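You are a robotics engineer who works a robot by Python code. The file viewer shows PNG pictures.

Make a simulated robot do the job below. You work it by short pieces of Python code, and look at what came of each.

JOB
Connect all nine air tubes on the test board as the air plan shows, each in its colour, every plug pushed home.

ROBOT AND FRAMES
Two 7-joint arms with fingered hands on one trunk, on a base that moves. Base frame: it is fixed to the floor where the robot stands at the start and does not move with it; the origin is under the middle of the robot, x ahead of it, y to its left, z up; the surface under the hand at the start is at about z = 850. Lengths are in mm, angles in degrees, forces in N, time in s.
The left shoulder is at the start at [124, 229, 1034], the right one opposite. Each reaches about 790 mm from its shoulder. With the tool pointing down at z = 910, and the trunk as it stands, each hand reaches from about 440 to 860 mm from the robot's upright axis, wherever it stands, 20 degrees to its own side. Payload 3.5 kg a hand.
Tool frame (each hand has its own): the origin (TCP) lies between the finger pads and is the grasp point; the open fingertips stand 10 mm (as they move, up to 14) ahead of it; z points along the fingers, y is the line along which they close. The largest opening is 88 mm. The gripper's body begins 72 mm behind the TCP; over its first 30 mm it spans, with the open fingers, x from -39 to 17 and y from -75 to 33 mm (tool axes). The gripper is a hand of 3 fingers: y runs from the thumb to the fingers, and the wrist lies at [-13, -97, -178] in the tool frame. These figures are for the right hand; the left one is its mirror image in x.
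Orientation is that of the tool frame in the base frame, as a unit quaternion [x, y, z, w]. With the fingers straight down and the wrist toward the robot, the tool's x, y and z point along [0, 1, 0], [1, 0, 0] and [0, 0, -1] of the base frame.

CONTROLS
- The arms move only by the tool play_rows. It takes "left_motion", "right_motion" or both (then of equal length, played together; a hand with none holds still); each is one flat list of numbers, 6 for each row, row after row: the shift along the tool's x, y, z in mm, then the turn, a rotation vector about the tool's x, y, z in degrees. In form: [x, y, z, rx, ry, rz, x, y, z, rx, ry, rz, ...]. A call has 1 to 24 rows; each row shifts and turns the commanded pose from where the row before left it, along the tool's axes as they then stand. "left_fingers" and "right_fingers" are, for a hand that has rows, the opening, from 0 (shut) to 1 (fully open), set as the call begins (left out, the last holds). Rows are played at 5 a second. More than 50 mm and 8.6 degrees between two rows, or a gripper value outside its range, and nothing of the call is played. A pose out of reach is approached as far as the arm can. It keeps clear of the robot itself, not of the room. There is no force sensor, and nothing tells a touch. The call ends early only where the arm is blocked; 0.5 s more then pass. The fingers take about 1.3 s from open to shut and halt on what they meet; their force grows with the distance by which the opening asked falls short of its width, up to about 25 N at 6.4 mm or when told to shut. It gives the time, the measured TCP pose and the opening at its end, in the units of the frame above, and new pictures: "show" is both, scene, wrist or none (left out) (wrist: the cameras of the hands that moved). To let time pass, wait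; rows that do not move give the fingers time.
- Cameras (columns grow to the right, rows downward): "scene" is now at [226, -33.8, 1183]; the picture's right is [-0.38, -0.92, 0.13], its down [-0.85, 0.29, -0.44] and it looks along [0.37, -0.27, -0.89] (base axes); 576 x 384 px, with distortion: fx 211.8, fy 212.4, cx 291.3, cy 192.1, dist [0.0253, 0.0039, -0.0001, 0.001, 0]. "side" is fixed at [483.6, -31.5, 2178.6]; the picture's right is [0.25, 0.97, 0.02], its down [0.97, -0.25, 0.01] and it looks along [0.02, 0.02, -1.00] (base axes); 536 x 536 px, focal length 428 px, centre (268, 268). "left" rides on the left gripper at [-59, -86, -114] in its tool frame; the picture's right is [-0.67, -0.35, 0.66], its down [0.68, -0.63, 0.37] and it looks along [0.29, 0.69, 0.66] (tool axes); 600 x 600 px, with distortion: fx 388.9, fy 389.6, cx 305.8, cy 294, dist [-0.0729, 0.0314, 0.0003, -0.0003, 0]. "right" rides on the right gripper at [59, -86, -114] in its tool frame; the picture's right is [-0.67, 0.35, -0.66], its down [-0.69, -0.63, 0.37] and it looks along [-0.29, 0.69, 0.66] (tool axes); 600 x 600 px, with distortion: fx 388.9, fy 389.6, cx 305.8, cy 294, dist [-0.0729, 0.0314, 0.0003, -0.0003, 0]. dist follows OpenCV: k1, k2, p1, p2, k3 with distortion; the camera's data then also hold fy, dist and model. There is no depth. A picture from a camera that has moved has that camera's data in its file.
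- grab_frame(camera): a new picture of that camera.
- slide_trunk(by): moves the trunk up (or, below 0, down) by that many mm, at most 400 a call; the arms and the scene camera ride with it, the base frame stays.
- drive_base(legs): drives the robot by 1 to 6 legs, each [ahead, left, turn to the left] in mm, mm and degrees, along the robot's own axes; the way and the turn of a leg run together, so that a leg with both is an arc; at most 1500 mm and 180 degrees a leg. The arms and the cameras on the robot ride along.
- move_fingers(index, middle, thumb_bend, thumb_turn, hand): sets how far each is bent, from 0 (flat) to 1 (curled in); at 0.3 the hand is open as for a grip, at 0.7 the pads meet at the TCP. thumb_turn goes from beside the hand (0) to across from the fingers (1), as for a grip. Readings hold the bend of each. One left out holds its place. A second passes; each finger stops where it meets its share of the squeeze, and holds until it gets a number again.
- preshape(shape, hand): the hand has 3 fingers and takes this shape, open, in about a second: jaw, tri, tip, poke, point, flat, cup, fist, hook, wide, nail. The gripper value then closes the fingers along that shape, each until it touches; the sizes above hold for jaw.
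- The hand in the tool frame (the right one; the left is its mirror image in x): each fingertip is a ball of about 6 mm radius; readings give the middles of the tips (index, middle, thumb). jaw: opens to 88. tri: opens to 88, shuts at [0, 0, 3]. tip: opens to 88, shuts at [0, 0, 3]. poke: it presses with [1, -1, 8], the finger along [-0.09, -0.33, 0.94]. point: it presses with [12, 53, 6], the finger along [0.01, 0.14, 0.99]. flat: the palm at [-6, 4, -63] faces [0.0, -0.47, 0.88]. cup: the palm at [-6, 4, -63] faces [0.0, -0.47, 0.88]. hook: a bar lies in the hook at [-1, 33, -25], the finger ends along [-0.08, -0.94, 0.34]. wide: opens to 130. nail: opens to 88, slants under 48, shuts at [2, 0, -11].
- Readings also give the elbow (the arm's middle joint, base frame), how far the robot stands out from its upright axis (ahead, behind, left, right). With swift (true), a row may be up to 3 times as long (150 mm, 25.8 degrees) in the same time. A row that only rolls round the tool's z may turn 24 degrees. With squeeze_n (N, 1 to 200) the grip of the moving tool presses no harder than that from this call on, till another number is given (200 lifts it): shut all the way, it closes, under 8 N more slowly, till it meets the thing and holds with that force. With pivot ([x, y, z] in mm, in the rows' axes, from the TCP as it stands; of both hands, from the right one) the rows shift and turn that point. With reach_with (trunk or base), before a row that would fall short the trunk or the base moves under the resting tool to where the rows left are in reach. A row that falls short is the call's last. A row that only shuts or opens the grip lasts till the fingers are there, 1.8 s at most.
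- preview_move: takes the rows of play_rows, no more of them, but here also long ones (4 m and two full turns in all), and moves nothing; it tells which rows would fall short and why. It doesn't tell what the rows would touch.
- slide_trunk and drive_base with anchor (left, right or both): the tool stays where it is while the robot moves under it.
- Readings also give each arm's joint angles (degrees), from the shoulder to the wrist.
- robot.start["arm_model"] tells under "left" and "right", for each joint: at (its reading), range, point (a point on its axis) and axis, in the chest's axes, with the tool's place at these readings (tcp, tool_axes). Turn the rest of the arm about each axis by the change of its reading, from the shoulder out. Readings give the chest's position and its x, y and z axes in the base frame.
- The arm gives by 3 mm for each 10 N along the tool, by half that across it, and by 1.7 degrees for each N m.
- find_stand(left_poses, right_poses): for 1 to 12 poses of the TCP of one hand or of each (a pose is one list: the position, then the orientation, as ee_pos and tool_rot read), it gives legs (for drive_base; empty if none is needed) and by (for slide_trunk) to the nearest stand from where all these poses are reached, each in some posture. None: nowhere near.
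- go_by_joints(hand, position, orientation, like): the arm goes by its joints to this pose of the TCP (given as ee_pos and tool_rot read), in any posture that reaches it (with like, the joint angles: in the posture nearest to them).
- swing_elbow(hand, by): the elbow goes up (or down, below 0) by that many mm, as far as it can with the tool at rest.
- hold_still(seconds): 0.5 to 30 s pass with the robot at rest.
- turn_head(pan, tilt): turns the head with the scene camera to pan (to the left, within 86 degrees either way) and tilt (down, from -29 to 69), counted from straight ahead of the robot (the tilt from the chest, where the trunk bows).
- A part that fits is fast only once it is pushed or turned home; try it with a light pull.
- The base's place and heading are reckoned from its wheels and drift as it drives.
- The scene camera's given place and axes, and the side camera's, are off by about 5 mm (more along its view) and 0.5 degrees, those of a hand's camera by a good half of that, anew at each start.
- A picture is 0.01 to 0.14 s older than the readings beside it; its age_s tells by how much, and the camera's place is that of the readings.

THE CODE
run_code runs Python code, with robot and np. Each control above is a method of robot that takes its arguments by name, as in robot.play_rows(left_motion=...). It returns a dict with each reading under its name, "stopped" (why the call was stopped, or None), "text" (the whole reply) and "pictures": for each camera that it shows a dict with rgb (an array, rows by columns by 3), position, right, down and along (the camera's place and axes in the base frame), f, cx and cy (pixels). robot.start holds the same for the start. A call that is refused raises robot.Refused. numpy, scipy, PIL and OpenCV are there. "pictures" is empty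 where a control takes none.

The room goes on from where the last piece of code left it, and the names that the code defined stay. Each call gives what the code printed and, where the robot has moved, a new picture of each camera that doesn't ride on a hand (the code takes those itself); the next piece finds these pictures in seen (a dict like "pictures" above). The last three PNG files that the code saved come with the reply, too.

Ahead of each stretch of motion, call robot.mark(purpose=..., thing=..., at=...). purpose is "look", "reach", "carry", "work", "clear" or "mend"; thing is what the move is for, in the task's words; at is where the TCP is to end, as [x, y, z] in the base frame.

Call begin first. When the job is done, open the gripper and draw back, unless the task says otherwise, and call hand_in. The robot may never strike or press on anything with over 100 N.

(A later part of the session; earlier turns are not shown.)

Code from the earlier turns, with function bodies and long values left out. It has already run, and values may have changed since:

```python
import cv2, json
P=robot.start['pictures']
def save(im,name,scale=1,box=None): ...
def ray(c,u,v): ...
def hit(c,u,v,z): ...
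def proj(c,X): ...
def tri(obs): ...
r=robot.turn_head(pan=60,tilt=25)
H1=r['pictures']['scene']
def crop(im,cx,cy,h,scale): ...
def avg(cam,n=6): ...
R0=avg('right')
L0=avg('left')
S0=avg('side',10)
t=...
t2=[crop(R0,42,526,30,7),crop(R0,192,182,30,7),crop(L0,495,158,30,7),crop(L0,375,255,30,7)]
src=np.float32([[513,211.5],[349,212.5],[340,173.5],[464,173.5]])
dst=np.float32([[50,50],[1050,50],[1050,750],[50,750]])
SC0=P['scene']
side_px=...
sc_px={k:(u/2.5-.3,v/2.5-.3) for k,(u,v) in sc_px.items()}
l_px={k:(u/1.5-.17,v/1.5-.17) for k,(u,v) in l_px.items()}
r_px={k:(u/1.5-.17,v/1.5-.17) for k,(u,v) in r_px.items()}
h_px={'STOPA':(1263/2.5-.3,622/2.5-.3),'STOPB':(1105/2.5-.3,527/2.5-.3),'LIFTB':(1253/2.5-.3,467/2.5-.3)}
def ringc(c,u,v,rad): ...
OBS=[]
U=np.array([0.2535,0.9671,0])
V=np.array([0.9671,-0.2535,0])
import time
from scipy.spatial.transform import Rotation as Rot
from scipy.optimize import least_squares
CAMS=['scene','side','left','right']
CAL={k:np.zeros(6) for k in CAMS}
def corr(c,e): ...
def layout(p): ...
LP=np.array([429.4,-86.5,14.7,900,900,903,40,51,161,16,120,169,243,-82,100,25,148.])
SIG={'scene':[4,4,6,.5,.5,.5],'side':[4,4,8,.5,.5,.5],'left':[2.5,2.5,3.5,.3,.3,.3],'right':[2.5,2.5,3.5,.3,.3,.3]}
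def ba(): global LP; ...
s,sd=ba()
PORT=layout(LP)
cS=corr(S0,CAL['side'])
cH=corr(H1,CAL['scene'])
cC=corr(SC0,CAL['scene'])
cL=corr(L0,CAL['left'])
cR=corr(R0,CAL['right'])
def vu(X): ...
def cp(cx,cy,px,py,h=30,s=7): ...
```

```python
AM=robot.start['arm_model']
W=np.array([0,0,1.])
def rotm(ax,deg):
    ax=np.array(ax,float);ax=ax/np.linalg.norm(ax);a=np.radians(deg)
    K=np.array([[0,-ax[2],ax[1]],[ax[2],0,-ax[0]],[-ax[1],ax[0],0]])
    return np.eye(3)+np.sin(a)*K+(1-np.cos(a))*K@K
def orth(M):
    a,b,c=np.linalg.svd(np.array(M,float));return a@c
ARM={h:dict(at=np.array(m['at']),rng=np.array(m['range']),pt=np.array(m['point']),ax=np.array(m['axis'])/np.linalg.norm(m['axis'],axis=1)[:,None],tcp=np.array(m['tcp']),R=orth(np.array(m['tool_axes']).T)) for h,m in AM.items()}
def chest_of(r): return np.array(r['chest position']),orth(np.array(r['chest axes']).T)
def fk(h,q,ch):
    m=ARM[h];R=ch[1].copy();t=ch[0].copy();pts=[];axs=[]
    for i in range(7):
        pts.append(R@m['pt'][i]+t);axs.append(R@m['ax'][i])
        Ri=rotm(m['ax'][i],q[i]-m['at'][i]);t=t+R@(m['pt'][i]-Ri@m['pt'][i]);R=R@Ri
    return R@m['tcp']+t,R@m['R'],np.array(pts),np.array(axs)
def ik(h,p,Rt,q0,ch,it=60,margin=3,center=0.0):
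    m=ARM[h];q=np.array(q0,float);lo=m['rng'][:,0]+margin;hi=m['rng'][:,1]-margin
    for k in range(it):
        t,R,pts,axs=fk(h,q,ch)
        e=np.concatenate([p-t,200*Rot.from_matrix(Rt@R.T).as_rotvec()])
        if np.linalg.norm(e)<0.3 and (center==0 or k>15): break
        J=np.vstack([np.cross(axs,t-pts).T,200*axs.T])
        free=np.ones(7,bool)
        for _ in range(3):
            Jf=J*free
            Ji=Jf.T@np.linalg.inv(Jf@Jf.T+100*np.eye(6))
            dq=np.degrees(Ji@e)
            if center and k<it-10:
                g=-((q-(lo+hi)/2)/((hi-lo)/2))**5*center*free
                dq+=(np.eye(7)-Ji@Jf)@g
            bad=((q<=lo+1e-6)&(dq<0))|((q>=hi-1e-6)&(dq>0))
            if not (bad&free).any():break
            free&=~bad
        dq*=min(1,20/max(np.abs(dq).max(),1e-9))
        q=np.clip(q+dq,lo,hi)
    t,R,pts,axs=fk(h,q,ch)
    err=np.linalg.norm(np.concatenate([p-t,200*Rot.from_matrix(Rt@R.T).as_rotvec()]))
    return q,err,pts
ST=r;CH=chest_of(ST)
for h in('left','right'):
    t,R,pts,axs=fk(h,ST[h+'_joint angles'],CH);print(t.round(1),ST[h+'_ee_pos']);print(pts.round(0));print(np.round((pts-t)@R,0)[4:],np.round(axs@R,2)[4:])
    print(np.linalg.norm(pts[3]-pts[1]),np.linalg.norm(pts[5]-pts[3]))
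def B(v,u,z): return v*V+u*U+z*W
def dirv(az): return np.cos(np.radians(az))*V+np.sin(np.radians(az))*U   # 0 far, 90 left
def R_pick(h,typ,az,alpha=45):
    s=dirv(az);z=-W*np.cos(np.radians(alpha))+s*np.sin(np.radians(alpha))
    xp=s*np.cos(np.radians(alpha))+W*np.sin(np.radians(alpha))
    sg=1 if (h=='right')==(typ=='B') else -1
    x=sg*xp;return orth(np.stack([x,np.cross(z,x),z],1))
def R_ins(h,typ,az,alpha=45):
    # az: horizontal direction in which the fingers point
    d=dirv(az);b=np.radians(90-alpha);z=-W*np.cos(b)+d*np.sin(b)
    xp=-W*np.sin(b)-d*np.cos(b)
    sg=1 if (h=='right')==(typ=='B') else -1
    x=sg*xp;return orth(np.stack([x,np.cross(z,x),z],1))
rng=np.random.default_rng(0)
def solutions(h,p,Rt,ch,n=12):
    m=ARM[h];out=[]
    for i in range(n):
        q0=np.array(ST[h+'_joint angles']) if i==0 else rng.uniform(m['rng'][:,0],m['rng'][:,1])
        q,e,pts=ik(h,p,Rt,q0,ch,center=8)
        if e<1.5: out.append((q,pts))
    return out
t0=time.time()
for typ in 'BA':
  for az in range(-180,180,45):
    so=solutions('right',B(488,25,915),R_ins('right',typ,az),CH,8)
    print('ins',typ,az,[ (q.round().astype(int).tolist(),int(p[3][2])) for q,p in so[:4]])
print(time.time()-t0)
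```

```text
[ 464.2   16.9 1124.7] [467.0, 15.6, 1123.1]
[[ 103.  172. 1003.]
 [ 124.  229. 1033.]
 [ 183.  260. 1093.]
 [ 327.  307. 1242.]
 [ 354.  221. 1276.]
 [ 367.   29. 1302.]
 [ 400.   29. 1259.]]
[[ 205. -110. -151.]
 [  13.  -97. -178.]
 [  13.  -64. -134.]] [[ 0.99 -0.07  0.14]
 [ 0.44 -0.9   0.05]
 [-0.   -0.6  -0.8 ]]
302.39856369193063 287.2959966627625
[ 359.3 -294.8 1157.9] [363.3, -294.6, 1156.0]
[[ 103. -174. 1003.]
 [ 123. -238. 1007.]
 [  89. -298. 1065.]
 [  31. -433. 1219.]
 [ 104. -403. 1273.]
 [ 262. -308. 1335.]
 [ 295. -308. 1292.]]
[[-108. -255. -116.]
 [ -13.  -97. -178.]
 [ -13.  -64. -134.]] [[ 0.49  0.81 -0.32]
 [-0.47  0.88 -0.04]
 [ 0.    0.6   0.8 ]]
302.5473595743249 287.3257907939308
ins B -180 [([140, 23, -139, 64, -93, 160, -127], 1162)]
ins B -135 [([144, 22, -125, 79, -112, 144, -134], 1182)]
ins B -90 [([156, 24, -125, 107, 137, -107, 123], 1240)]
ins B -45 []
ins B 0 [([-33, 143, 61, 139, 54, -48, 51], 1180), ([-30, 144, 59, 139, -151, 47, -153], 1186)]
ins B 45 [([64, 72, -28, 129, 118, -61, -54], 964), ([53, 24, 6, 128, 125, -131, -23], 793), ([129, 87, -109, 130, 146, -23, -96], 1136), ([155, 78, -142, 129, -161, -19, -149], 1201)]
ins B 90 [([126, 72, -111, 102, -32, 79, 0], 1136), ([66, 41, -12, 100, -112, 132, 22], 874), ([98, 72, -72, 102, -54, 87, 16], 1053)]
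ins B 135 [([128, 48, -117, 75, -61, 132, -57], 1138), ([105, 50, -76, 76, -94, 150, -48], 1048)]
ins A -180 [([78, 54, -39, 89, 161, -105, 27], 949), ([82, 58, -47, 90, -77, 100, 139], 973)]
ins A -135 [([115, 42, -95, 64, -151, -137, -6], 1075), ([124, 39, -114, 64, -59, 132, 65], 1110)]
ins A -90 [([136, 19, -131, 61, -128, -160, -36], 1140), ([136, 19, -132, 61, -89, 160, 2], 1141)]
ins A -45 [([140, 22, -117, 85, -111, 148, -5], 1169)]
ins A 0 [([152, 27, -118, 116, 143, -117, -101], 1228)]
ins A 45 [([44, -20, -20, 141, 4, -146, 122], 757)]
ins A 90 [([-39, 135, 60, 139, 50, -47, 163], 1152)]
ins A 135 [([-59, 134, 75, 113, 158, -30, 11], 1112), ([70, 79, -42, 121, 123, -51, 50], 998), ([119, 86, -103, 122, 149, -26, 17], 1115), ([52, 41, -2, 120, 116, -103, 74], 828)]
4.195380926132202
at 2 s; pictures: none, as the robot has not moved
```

```python
def colmask(im,col):
    im=np.array(im).astype(float);r,g,b=im[...,0],im[...,1],im[...,2]
    if col=='y': return np.minimum(r,g*1.15)-b
    if col=='b': return b-r
    if col=='r': return r-np.maximum(g,b)*1.15
def topview(c,z,v0=150,v1=860,u0=-620,u1=800,res=1.0):
    vv,uu=np.meshgrid(np.arange(v1,v0,-res),np.arange(u1,u0,-res),indexing='ij')
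    X=vv[...,None]*V+uu[...,None]*U+z*W
    Xf=X.reshape(-1,3)
    p=proj(c,Xf).reshape(vv.shape+(2,)).astype(np.float32)
    d=(Xf-c['position']);d/=np.linalg.norm(d,axis=1)[:,None]
    p[(d@c['along']).reshape(vv.shape)<0.4]=-10
    im=cv2.remap(np.array(c['rgb']),p[...,0],p[...,1],cv2.INTER_CUBIC)
    step=100 if v1-v0>300 else 20
    for v in range(int(np.ceil(v0/step)*step),int(v1),step):
        y=int((v1-v)/res);cv2.line(im,(0,y),(12,y),(255,0,255),1);cv2.putText(im,str(v),(14,y+4),0,0.45,(255,0,255),1)
        for u in range(int(np.ceil(u0/step)*step),int(u1),step): cv2.drawMarker(im,(int((u1-u)/res),y),(255,0,255),cv2.MARKER_CROSS,5,1)
    for u in range(int(np.ceil(u0/step)*step),int(u1),step):
        x=int((u1-u)/res);cv2.putText(im,str(u),(x-14,14),0,0.45,(255,0,255),1)
    return im
save(topview(cS,857),'a.png')
def pose(r,h): return np.array(r[h+'_ee_pos'],float),Rot.from_quat(r[h+'_tool_rot']).as_matrix()
def rows_between(poses):
    out=[]
    for (p0,R0),(p1,R1) in zip(poses[:-1],poses[1:]):
        out+=list(R0.T@(p1-p0))+list(np.degrees(Rot.from_matrix(R0.T@R1).as_rotvec()))
    return [float(x) for x in out]
p0=pose(ST,'right')
tg=[p0,(B(300,-260,960),R_pick('right','B',175)),(B(283,-250,864),R_pick('right','B',175)),(B(330,-230,1000),R_pick('right','B',175)),(B(488,25,950),R_ins('right','B',-20))]
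pv=robot.preview_move(right_motion=rows_between(tg));print(pv['text']);print(pv.keys())
for p,R in tg[1:]:
    so=solutions('right',p,R,CH,14);print([(q.round().astype(int).tolist(),vu(pt[3]).round().tolist()) for q,pt in so[:5]])
```

```text
right hand would fall short: row 1, 2, 3, 4 (row 1: joint 1, 5 at its end (1 is at the shoulder); short by 169.0 mm and 57.0 degrees; another posture of the arm reaches the last pose; with reach_with the robot looks for a place from which the rows are in reach)
right fingertips at the last pose, as now bent (base frame): [[503.0, -58.0, 947.0], [512.0, -63.0, 956.0], [449.0, -141.0, 951.0]]
dict_keys(['stopped', 'text', 'right hand would fall short', 'right fingertips at the last pose, as now bent (base frame)', 'pictures'])
[([135, 18, 111, 129, -90, -146, -110], [437.0, -92.0, 1156.0]), ([130, 16, 107, 129, -34, 154, -60], [448.0, -86.0, 1127.0]), ([137, 19, 112, 129, -25, 144, -44], [434.0, -94.0, 1164.0]), ([61, 141, -62, 129, -42, 107, 83], [173.0, -436.0, 1194.0]), ([154, 28, 122, 128, -15, 124, -11], [387.0, -139.0, 1245.0])]
[([-10, 59, 39, 132, -97, 135, 115], [171.0, -481.0, 876.0]), ([113, 11, 117, 134, -11, 147, -62], [464.0, -80.0, 1026.0]), ([111, 134, -115, 134, -64, 96, 100], [175.0, -488.0, 1085.0]), ([0, 50, 40, 132, -160, -156, 63], [186.0, -450.0, 824.0]), ([133, 25, 130, 133, 7, 114, -22], [454.0, -125.0, 1143.0])]
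[([154, 18, 120, 124, -28, 148, -26], [377.0, -89.0, 1237.0]), ([54, 138, -45, 123, -146, -108, -20], [197.0, -431.0, 1200.0]), ([134, 128, -104, 125, -59, 116, 116], [215.0, -489.0, 1071.0]), ([59, 136, -48, 123, -148, -109, -17], [197.0, -441.0, 1188.0]), ([150, 16, 117, 124, -82, -155, -84], [388.0, -79.0, 1220.0])]
[]
at 2 s; pictures: scene, side, a.png
```

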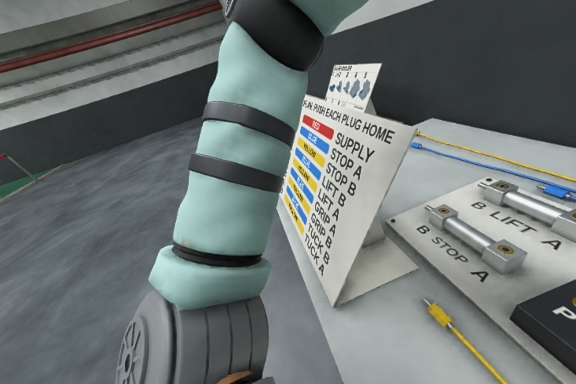

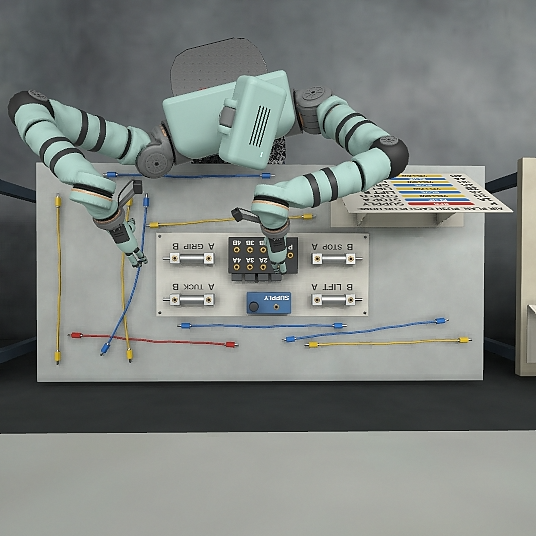

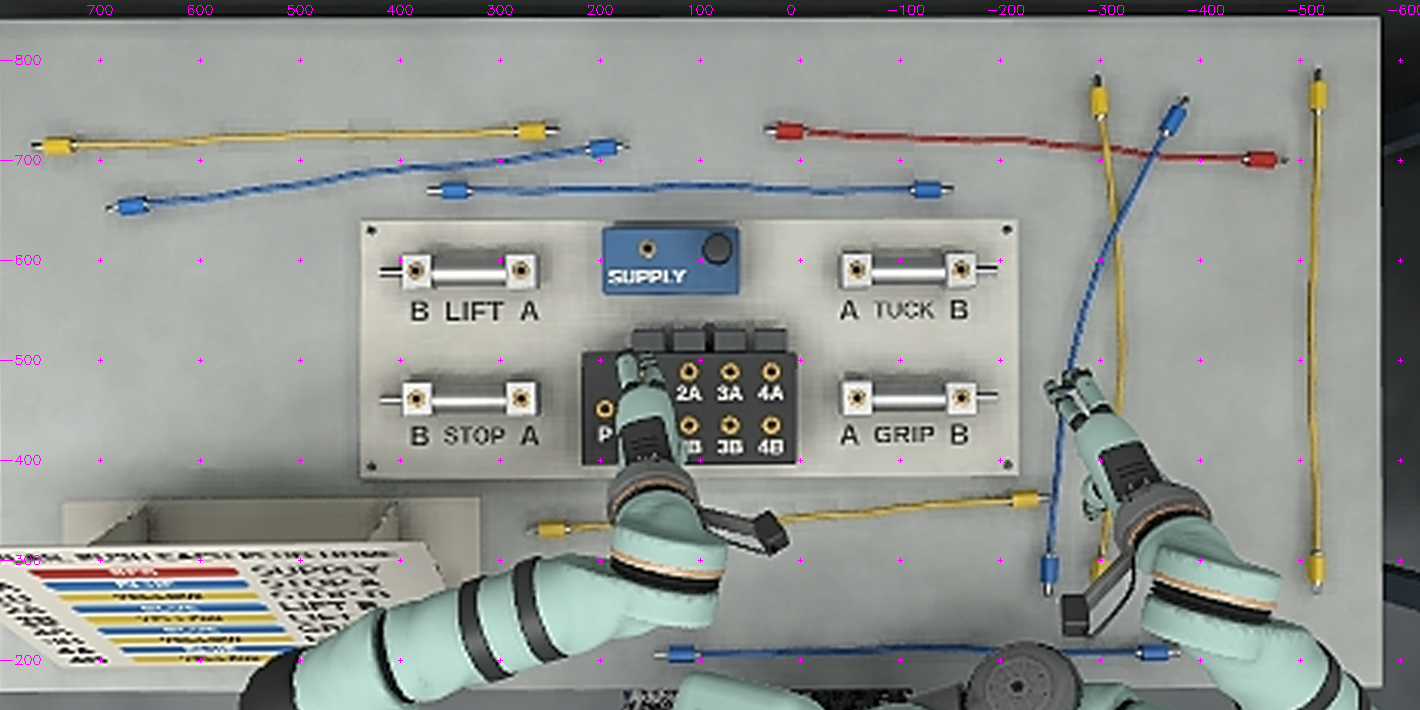

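```python
robot.mark(purpose='reach',thing='air tubes',at=[363,-295,1336])
r=robot.slide_trunk(by=180)
print(r['text']);ST=r;CH0=CH;CH=chest_of(r)
H2=avg('scene',4);save(H2,'a.png',4,(180,60,480,384))
```

```text
time_s: 4.7
left_ee_pos: [467.6, 16.5, 1300.1]
left_tool_rot: [0.706, 0.708, 0.0, -0.001]
left_grip_width: 87.7
left_shape: jaw
left_bend: [0.3, 0.3, 0.3, 0.97]
left_fingertips: [[-5.2, 49.4, 2.2], [10.1, 50.2, 3.0], [-0.3, -49.6, 0.6]]
left_joint angles: [135.9, 47.5, -89.1, 92.5, 128.2, -97.2, 103.3]
left_elbow: [256.3, 294.7, 1448.4]
right_ee_pos: [363.6, -296.2, 1335.3]
right_tool_rot: [0.707, 0.707, 0.001, -0.001]
right_grip_width: 87.4
right_shape: jaw
right_bend: [0.3, 0.3, 0.3, 0.97]
right_fingertips: [[5.1, 48.6, 1.8], [-9.0, 49.9, 2.6], [-0.1, -50.6, 0.8]]
right_joint angles: [25.8, 141.5, 10.0, 110.0, 153.8, -78.3, 52.4]
right_elbow: [11.0, -428.1, 1445.5]
trunk travel left (down, up): [-285.0, 170.0]
robot x, y, heading: [2.3, -6.3, -0.1]
stands out: [532.0, 230.0, 356.0, 502.0]
chest position: [-2.9, -1.7, 1208.5]
chest axes: [[0.9968, 0.0001, -0.0803], [0.0, 1.0, 0.0009], [0.0803, -0.0009, 0.9968]]
head pan, tilt: [60.0, 25.0]
at 5 s; pictures: scene, side, a.png
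```

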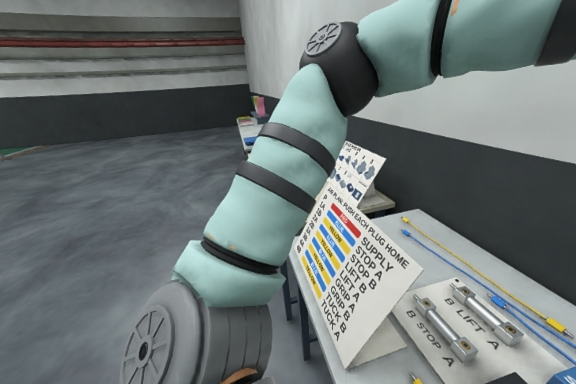

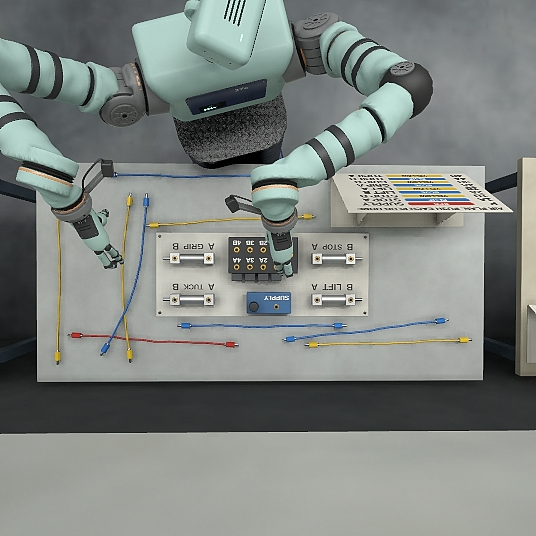

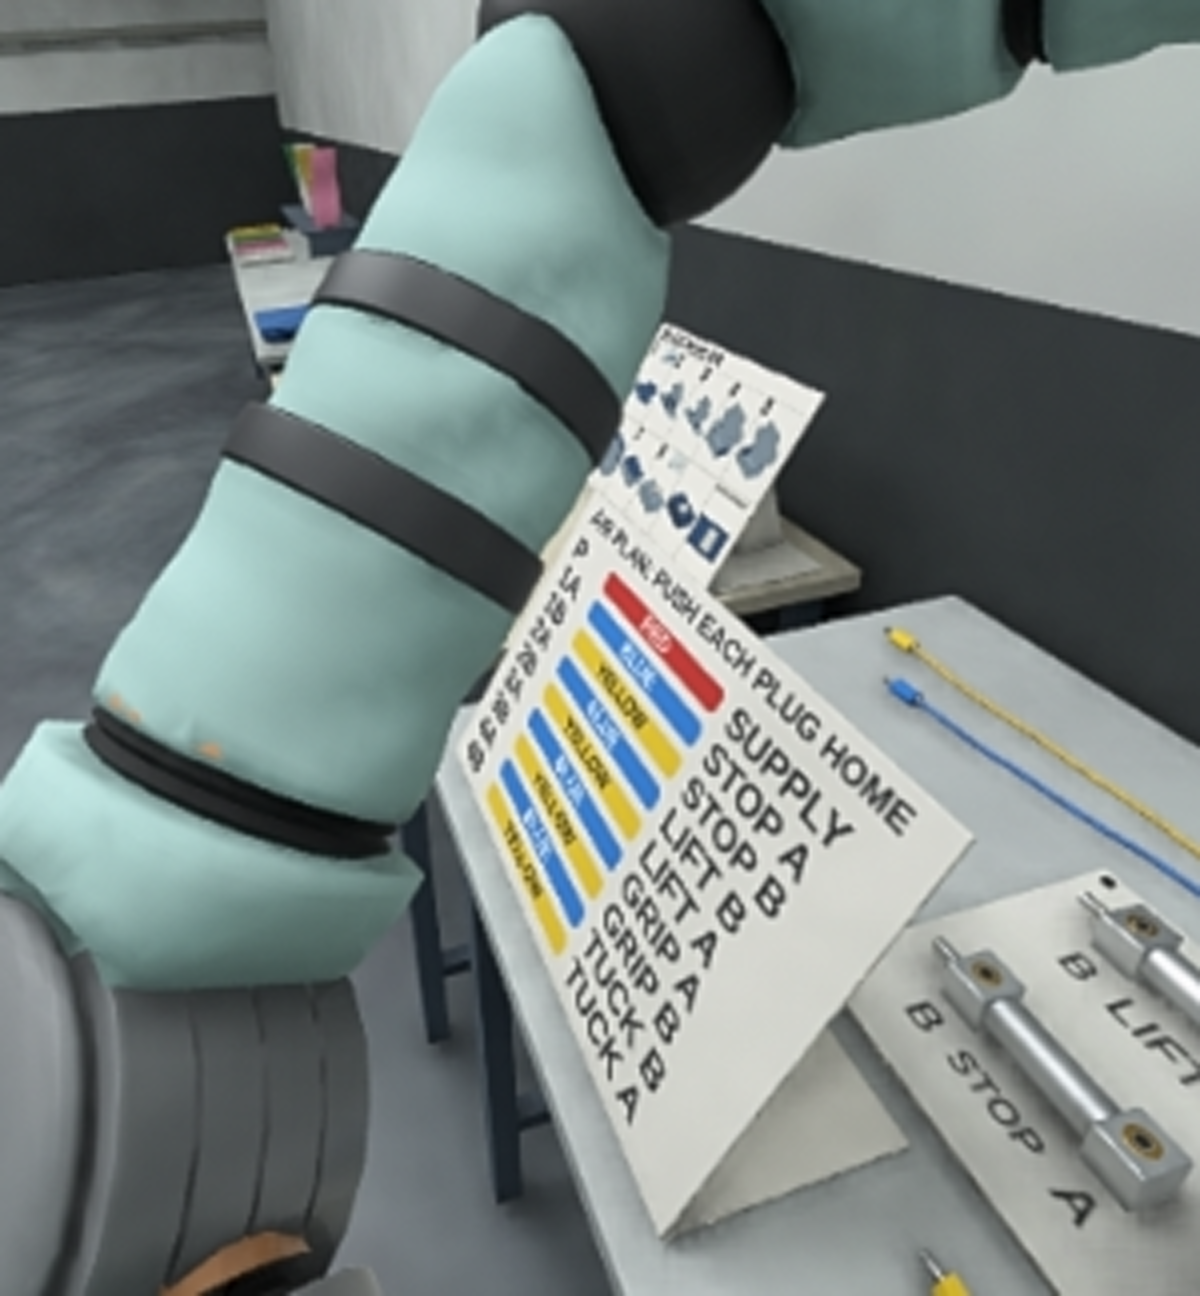

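```python
def rotb(ax,deg):
    a=np.radians(deg)[:,None,None];K=np.array([[0,-ax[2],ax[1]],[ax[2],0,-ax[0]],[-ax[1],ax[0],0]])
    return np.eye(3)+np.sin(a)*K+(1-np.cos(a))*(K@K)
def fkb(h,Q,ch):
    m=ARM[h];n=len(Q);R=np.tile(ch[1],(n,1,1));t=np.tile(ch[0],(n,1));pts=np.zeros((n,7,3));axs=np.zeros((n,7,3))
    for i in range(7):
        pts[:,i]=R@m['pt'][i]+t;axs[:,i]=R@m['ax'][i]
        R=R@rotb(m['ax'][i],Q[:,i]-m['at'][i]);t=pts[:,i]-R@m['pt'][i]
    return R@m['tcp']+t,R@m['R'],pts,axs
def ikb(h,Pp,Rt,Q,ch,it=45,margin=4,center=6):
    m=ARM[h];Q=np.array(Q,float);lo=m['rng'][:,0]+margin;hi=m['rng'][:,1]-margin
    for k in range(it+1):
        t,R,pts,axs=fkb(h,Q,ch)
        e=np.concatenate([Pp-t,200*Rot.from_matrix(Rt@R.transpose(0,2,1)).as_rotvec()],1)
        if k==it:break
        J=np.concatenate([np.cross(axs,t[:,None]-pts),200*axs],2).transpose(0,2,1)
        free=np.ones(Q.shape,bool)
        for _ in range(2):
            Jf=J*free[:,None,:]
            Ji=Jf.transpose(0,2,1)@np.linalg.inv(Jf@Jf.transpose(0,2,1)+100*np.eye(6))
            dq=np.degrees((Ji@e[...,None])[...,0])
            if center and k<it-8:
                g=-((Q-(lo+hi)/2)/((hi-lo)/2))**5*center*free
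                dq+=g-(Ji@(Jf@g[...,None]))[...,0]
            free&=~(((Q<=lo+1e-6)&(dq<0))|((Q>=hi-1e-6)&(dq>0)))
        dq*=np.minimum(1,25/np.maximum(np.abs(dq).max(1),1e-9))[:,None]
        Q=np.clip(Q+dq,lo,hi)
    return Q,np.linalg.norm(e,axis=1),pts
def card_dist(X):
    X=np.atleast_2d(X);v=X@V;u=X@U;z=X[...,2]
    a=np.array([200.,850]);b=np.array([348.,1116]);p=np.stack([v,z],-1)
    t=np.clip((p-a)@(b-a)/((b-a)@(b-a)),0,1);d=np.linalg.norm(p-a-t[...,None]*(b-a),axis=-1)
    du=np.maximum(0,np.maximum(320-u,u-738));return np.hypot(d,du)
def arm_clear(pts):
    tt=np.linspace(0,1,8)[None,:,None]
    up=pts[:,1:2]*(1-tt)+pts[:,3:4]*tt;fo=pts[:,3:4]*(1-tt)+pts[:,5:6]*tt
    return np.minimum((card_dist(up)-48).min(1),(card_dist(fo)-45).min(1))
def selfclear(h,pts,ch):
    tt=np.linspace(0,1,6)[None,:,None];fo=pts[:,3:4]*(1-tt)+pts[:,5:6]*tt
    c=(fo-ch[0])@ch[1]
    d=np.maximum(np.abs(c-[20,0,-40])-[130,170,330],0);return np.linalg.norm(d,axis=2).min(1)-45
def sols(h,poses,ch,n=40):
    m=ARM[h];N=len(poses)
    Pp=np.repeat([p for p,R in poses],n,0);Rt=np.repeat([R for p,R in poses],n,0)
    Q=rng.uniform([-40,0,-120,30,-160,-160,-170],[160,130,100,135,160,160,170],(N*n,7))
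    Q,e,pts=ikb(h,Pp,Rt,Q,ch)
    ok=(e<1.5)&(selfclear(h,pts,ch)>0)&(pts[:,3,2]>940)&(arm_clear(pts)>20)
    mg=np.minimum(Q-m['rng'][:,0],m['rng'][:,1]-Q).min(1)
    out=[]
    for i in range(N):
        idx=[j for j in range(i*n,(i+1)*n) if ok[j]];idx.sort(key=lambda j:-mg[j])
        out.append([(Q[j],mg[j],pts[j]) for j in idx])
    return out
def amap(h,typ,p,ch,kind,azs=range(-180,180,20),alpha=45):
    f=R_pick if kind=='pick' else R_ins
    so=sols(h,[(p,f(h,typ,a,alpha)) for a in azs],ch,30)
    return ' '.join('%4s'%(int(s[0][1]) if s else '.') for s in so)
t0=time.time()
print(' '*14,' '.join('%4d'%a for a in range(-180,180,20)))
for h in('right','left'):
  for k in ['4B','4A','1B','SUP','TUCKA','TUCKB','GRIPB','LIFTA','LIFTB','STOPB']:
    print('%5s %8s'%(h,k),amap(h,'B',PORT[k]+15*W,CH,'ins'))
for nm,(v,u) in dict(T3n=(287,-249),T3f=(741,-374),T4f=(757,-300),T5n=(294,-518),T5f=(766,-519),T2l=(330,249),T2r=(361,-225),T1l=(205,119),T1r=(207,-354),T6l=(729,11),T7l=(669,345),T7r=(670,-128),mid=(640,-300),mid2=(300,-100)).items():
    for h in('right','left'): print('%5s %8s'%(h,nm),amap(h,'B',B(v,u,864),CH,'pick'))
print(time.time()-t0)
```

```text
-180 -160 -140 -120 -100  -80  -60  -40  -20    0   20   40   60   80  100  120  140  160
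right       4B    4   16   20   21   28   32   35   25   19   17   19   28   40   53   67   40   31   12
right       4A    .    .    9   26   33   37   37   33   26   25   29   40   52   67   55   29    .    .
right       1B    .    .    .    .    .   16   23   35   38   34   34   40   51   58   48   19    .    .
right      SUP    .    .    .    .    .    .   21   36   46   52   50   54   10    .    .    .    .    .
right    TUCKA    .    .    .   20   43   47   47   40   37   40   48   62   61   32    .    .    .    .
right    TUCKB    .    .   30   40   44   46   37   32   32   39   50   65   58   28    .    .    .    .
right    GRIPB   25   24   21   21   23   21   13    8    9   14   23   34   46   57   57   42   32   28
right    LIFTA    .    .    .    .    .    .    .    .   17   29   32   18    .    .    .    .    .    .
right    LIFTB    .    .    .    .    .    .    .    .    .    .    .    .    .    .    .    .    .    .
right    STOPB    .    .    .    .    .    .    .    .    .    .   17   18    .    .    .    .    .    .
 left       4B    .    .    .    .    .   26    8   25   40   35   34   38   29   17   12    .    .    .
 left       4A    .    .    .    .    .    .   35   28   33   37   44   38   29   18    6    .    .    .
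 left       1B    .    .    .    .    4    5    4    .    .    .   26   27   32   40   29   25   19    6
 left      SUP    .    .    .    .    .    .    .    .   13    .   27   34   39   25    .    .    .    .
 left    TUCKA    .    .    .    .    .    .    .    .   26   28   24   14    .    .    .    .    .    .
 left    TUCKB    .    .    .    .    .    .    .    .    .    .    .    .    .    .    .    .    .    .
 left    GRIPB    .    .    .    .    .    .   13   23   25   22   14    4    .    .    .    .    .    .
 left    LIFTA    .    .    .    .    .    .    .    .    .    .    4    .   24   23   37    .    .    .
 left    LIFTB    .    .    .    .    .    .    .    .    .    .    .    .    4    .   15    .    .    .
 left    STOPB    .    .    .    .    .    .    .    .    .    .    .    .    .    .    .   25   17   19
right      T3n   37   43   42   39   34   28   21   14    .    .    .    6   10   14   18   26   32   38
 left      T3n    .    .   12   16   13    .    .    .    .    .    .    .    .    .    .    .    .    .
right      T3f    .    .    .    .    .    .    .    .   22   37   47   52   31    .    .    .    .    .
 left      T3f    .    .    .    .    .    .    .    .    .    .    .    .    .    .    .    .    .    .
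right      T4f    .    .    .    .    .    .    .    .    .   40   45   54   40    .    .    .    .    .
 left      T4f    .    .    .    .    .    .    .    .    .    .    .    .    .    .    .    .    .    .
right      T5n   41   43   45   49   39   32   22   17   14   17   23   33   41   44   49   55   45   41
 left      T5n    .    .    .    .    .    .    .    .    .    .    .    .    .    .    .    .    .    .
right      T5f    .    .    .    .    .    .    .    .    .    .    .    .    .    .    .    .    .    .
 left      T5f    .    .    .    .    .    .    .    .    .    .    .    .    .    .    .    .    .    .
right      T2l   28    .    .    .    .    .    .    .    .    .    .    6   18   25   32   42   44   38
 left      T2l   10    .    .    .    .    .   17   13   14   17   22   26   27   27   30    .    4    7
right      T2r   56   46   49   45   43   39   28   25   16    9    5    4    7   14   23   33   42   51
 left      T2r    .    .    9   17   17    9    .    .    .    .    .    .    .    .    .    .    .    .
right      T1l   40   42   37   26   15    .    .    .    .    .    .    .    .    .    .    .   19   28
 left      T1l    4    .    .   17    9    .    .    .    .    .    .    .   15   22   29   37   34    4
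right      T1r   40   37   31   25   18   11    5    .    .    4   10   15   22   25   28   34   38   39
 left      T1r    .    .    .    .    .    .    .    .    .    .    .    .    .    .    .    .    .    .
right      T6l    .    .    .    .    .    .    .    .    .    .   25   30   47   44    .    .    .    .
 left      T6l    .    .    .    .    .    .    .    .    .    .    .    .    .    .    .    .    .    .
right      T7l    .    .    .    .    .    .    .    .    .    .    .    .    .    .    .    .    .    .
 left      T7l    .    .    .    .    .    .    .    .   14    .    .    .    .    .    .    .    .    .
right      T7r    .    .    .    .    .    .    .    .   35   38   36   44   59   68   49    .    .    .
 left      T7r    .    .    .    .    .    .    .    .    .    .    .    .    .    .    .    .    .    .
right      mid    .    .    .    .    .    .    .   47   43   37   43   51   58   60   43    .    .    .
 left      mid    .    .    .    .    .    .    .    .    .    .    .    .    .    .    .    .    .    .
right     mid2   39   46   50   52   44   42   33   26   21    .    .    .    .    .    7   14   22   31
 left     mid2   16   31   39   42   34   19    .    .    .    .    .    .    .    .    .    .    .    .
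12.497411251068115
at 5 s; pictures: none, as the robot has not moved
```

```python
from scipy.spatial.transform import Slerp
def interp(poses,dp=40,dr=8):
    out=[poses[0]]
    for (p0,R0),(p1,R1) in zip(poses[:-1],poses[1:]):
        rv=Rot.from_matrix(R0.T@R1).as_rotvec();n=int(max(1,np.ceil(np.linalg.norm(p1-p0)/dp),np.ceil(np.degrees(np.linalg.norm(rv))/dr)))
        for i in range(1,n+1): out.append((p0+(p1-p0)*i/n,R0@Rot.from_rotvec(rv*i/n).as_matrix()))
    return out
def track(h,Q,path,ch,center=1.0):
    Q=np.atleast_2d(np.array(Q,float));m=ARM[h];n=len(Q)
    worst=np.zeros(n);mg=np.full(n,999.);ez=np.full(n,9999.);cc=np.full(n,999.);sc=np.full(n,999.);trav=np.zeros(n);hist=[Q]
    for p,R in path:
        Qn,e,pts=ikb(h,np.tile(p,(n,1)),np.tile(R,(n,1,1)),Q,ch,it=14,center=center*4)
        trav+=np.abs(Qn-Q).max(1);Q=Qn;hist.append(Q)
        worst=np.maximum(worst,e);mg=np.minimum(mg,np.minimum(Q-m['rng'][:,0],m['rng'][:,1]-Q).min(1));ez=np.minimum(ez,pts[:,3,2]);cc=np.minimum(cc,arm_clear(pts));sc=np.minimum(sc,selfclear(h,pts,ch))
    return dict(Q=Q,err=worst,mg=mg,ez=ez,card=cc,self=sc,trav=trav,hist=np.array(hist))
def chain(h,wps,ch,n=60,top=6):
    so=sols(h,[wps[0]],ch,n)[0]
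    if not so: print('no start');return []
    Q0=np.array([s[0] for s in so]);T=track(h,Q0,interp(wps)[1:],ch)
    idx=np.argsort(-(T['mg']-10*(T['err']>2)*10-0.02*T['trav']));out=[]
    for i in idx:
        if any(np.abs(Q0[i]-o).max()<25 for o in out): continue
        out.append(Q0[i]);print(Q0[i].round().astype(int),'->',T['Q'][i].round().astype(int),'err %.1f mg %d elbowz %d card %d self %d trav %d'%(T['err'][i],T['mg'][i],T['ez'][i],T['card'][i],T['self'][i],T['trav'][i]))
        if len(out)>=top:break
    return out
Rp=R_pick('right','B',178)
for d in(-30,0):
    print(d);o=chain('right',[(B(287,-249,864),Rp),(B(300,-245,950),Rp),(B(470,0,990),R_ins('right','B',d)),(PORT['4A']+15*W,R_ins('right','B',d))],CH)
```

```text
-30
[  -3   55   -7  102  148 -120   -3] -> [  46   34  -63  115   30 -102   50] err 0.0 mg 4 elbowz 1026 card 270 self 104 trav 145
[  6  74 -32 102 151 -93 -25] -> [  48   35  -65  115   31 -102   52] err 0.0 mg 4 elbowz 1035 card 270 self 105 trav 146
[  82    2  138  103  -43 -140 -102] -> [ 108  -19  143  100   -7  -94 -123] err 153.2 mg 4 elbowz 1146 card 272 self 81 trav 86
[ 83   3 139 103  31 136 -27] -> [108 -19 143 100 116  95   0] err 153.2 mg 4 elbowz 1156 card 272 self 81 trav 120
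[  -2   60  -12  102 -107  113   97] -> [  65   47  -69  108 -160   77  168] err 88.9 mg 4 elbowz 1063 card 303 self 124 trav 141
[ 15  80 -46 103 -74  85  98] -> [  65   47  -69  108 -160   77  168] err 88.9 mg 4 elbowz 1107 card 303 self 124 trav 163
0
[  -1   62  -15  102  148 -110  -11] -> [ 26  33 -37 118  37 -69 -13] err 0.0 mg 4 elbowz 970 card 344 self 114 trav 135
[ 12  79 -42 103 154 -87 -31] -> [ 27  34 -39 118  37 -68 -12] err 0.0 mg 4 elbowz 975 card 344 self 117 trav 150
[  82    2  137  103  -42 -140 -102] -> [ 104  -19  143  102    7 -119 -137] err 100.6 mg 4 elbowz 1146 card 271 self 88 trav 96
[  -1   61  -14  102 -105  111   98] -> [  27   49  -38  118 -160   60  136] err 75.7 mg 4 elbowz 1023 card 394 self 134 trav 141
[ 15  80 -46 103 -74  85  97] -> [  27   49  -38  118 -160   60  136] err 75.7 mg 4 elbowz 1023 card 394 self 135 trav 154
[ 34  86 -73 104 -60  75  93] -> [  27   49  -38  118 -160   60  136] err 75.7 mg 4 elbowz 1023 card 394 self 135 trav 165
at 5 s; pictures: none, as the robot has not moved
```

```python
def smooth(wps,dp=40,dr=8,blend=0.35,endslow=True):
    # dense polyline with rounded corners, then rows of bounded size
    def mix(a,b,t): return (a[0]*(1-t)+b[0]*t,a[1]@Rot.from_rotvec(t*Rot.from_matrix(a[1].T@b[1]).as_rotvec()).as_matrix())
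    D=[wps[0]]
    for i in range(1,len(wps)):
        if i<len(wps)-1 and blend>0:
            a=mix(wps[i],wps[i-1],blend);b=mix(wps[i],wps[i+1],blend);s0=D[-1]
            D+=[mix(s0,a,t) for t in np.linspace(0,1,30)[1:]]
            D+=[mix(mix(a,wps[i],t),mix(wps[i],b,t),t) for t in np.linspace(0,1,30)[1:]]
        else:
            s0=D[-1];D+=[mix(s0,wps[i],t) for t in np.linspace(0,1,30)[1:]]
    s=[0]
    for a,b in zip(D[:-1],D[1:]): s.append(s[-1]+max(np.linalg.norm(a[0]-b[0])/dp,np.degrees(Rot.from_matrix(a[1].T@b[1]).magnitude())/dr,1e-9))
    s=np.array(s);L=s[-1]
    if endslow and L>2:
        n=int(np.ceil(L+1));w=np.ones(n);w[0]=w[-1]=0.5
    else: n=int(max(1,np.ceil(L-1e-6)));w=np.ones(n)
    ss=np.cumsum(w)/w.sum()*L;out=[wps[0]]
    for x in ss:
        j=min(np.searchsorted(s,x-1e-9),len(s)-1);j=max(j,1);out.append(mix(D[j-1],D[j],float(np.clip((x-s[j-1])/(s[j]-s[j-1]),0,1))))
    return out
CMD={h:pose(ST,h) for h in('left','right')}
LOG=[]
def status(r,h):
    p,R=pose(r,h);d=p-CMD[h][0]
    print(h,'vu',vu(p),'meas-cmd(vu)',vu(d),'rot',np.degrees(Rot.from_matrix(CMD[h][1].T@R).as_rotvec()).round(1),'w',r[h+'_grip_width'],'q',np.round(r[h+'_joint angles']).astype(int),'elbow',vu(r[h+'_elbow']),'t',r['time_s'],'stopped:',r['stopped'])
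def preview(h,wps,**k):
    path=smooth([CMD[h]]+wps,**k);n=len(path)-1
    if n>24: path=[path[int(round(i))] for i in np.linspace(0,n,25)]
    pv=robot.preview_move(**{h+'_motion':rows_between(path)});print(n,'rows:',pv['text'].split('\n')[0]);return pv
def move(h,wps,fingers=None,squeeze=None,quiet=False,**k):
    global ST,CH
    path=smooth([CMD[h]]+wps,**k)
    while len(path)>1:
        seg=path[:25];path=path[24:]
        kw={h+'_motion':rows_between(seg)}
        if fingers is not None: kw[h+'_fingers']=float(fingers)
        if squeeze is not None: kw['squeeze_n']=squeeze
        r=robot.play_rows(**kw);CMD[h]=seg[-1];ST=r;CH=chest_of(r);LOG.append(r['text'])
        fingers=None
        if r['stopped'] or 'short' in r['text']:
            print(r['text']);status(r,h);CMD[h]=pose(r,h);raise RuntimeError('stopped')
    if not quiet: status(r,h)
    return r
robot.mark(purpose='look',thing='test board and tubes',at=[364,-296,1335])
r=robot.turn_head(pan=-20,tilt=55);ST=r
Rp=R_pick('right','B',178)
hov=(B(287+25,-249,864+75),Rp)
preview('right',[hov]);preview('right',[hov,(B(287,-249,864),Rp)],blend=0)
preview('right',[hov,(B(287,-249,864),Rp),(B(300,-245,950),Rp),(B(470,0,990),R_ins('right','B',-20)),(PORT['4A']+15*W,R_ins('right','B',-20))],blend=0)
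```

```text
12 rows: every row is in reach
14 rows: every row is in reach
30 rows: every row is in reach
at 7 s; pictures: scene, side
```

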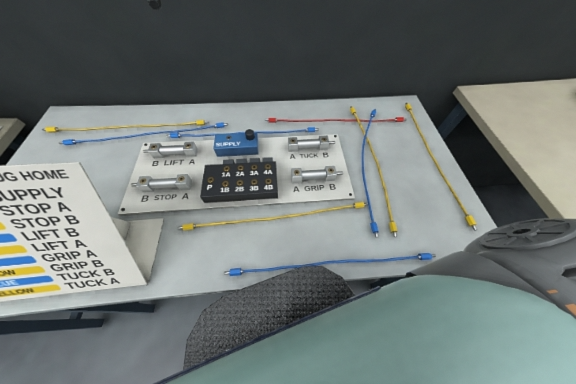

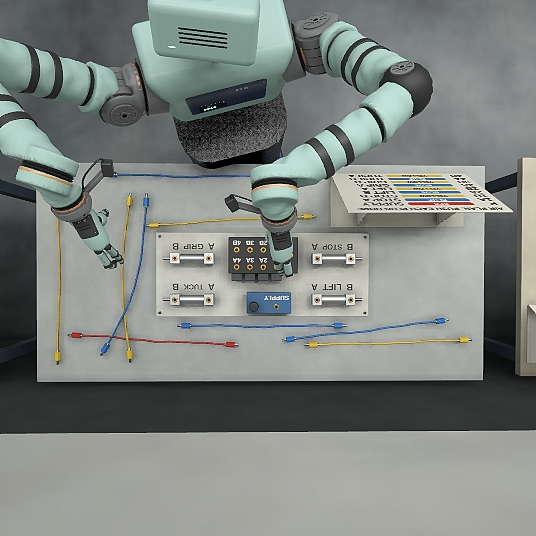

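```python
PICS={}
def snap(cam,n=3,name=None):
    c=avg(cam,n);c['cam']=cam
    if cam in('left','right'): c['tool']=pose(ST,cam);c['tips']=np.array(ST[cam+'_fingertips'])
    if name: PICS[name]=c
    return c
snap('right',3,'r1');snap('left',3,'l1');snap('scene',4,'s1')
robot.mark(purpose='reach',thing='blue tube, near plug',at=B(287,-249,864).round().tolist())
r=move('right',[hov],fingers=0.5,dp=45)
print(r['right_fingertips'],r['right_bend'])
c=snap('right',3,'r2');save(c,'a.png',1.8)
save(np.hstack([PICS['l1']['rgb'],PICS['r1']['rgb']]),'b.png',1.4)
```

```text
right vu [ 310.3 -250.   941.4] meas-cmd(vu) [-1.6 -1.1  2.4] rot [-0.1 -0.1  0.1] w 43.1 q [   1   65   -5  107  160 -119    4] elbow [ 181.5 -483.4 1079.8] t 10.9 stopped: None
[[5.5, 26.6, 4.1], [-9.0, 28.5, 2.7], [0.2, -28.7, 2.2]] [0.5, 0.5, 0.51, 1.0]
at 11 s; pictures: scene, side, a.png, b.png
```

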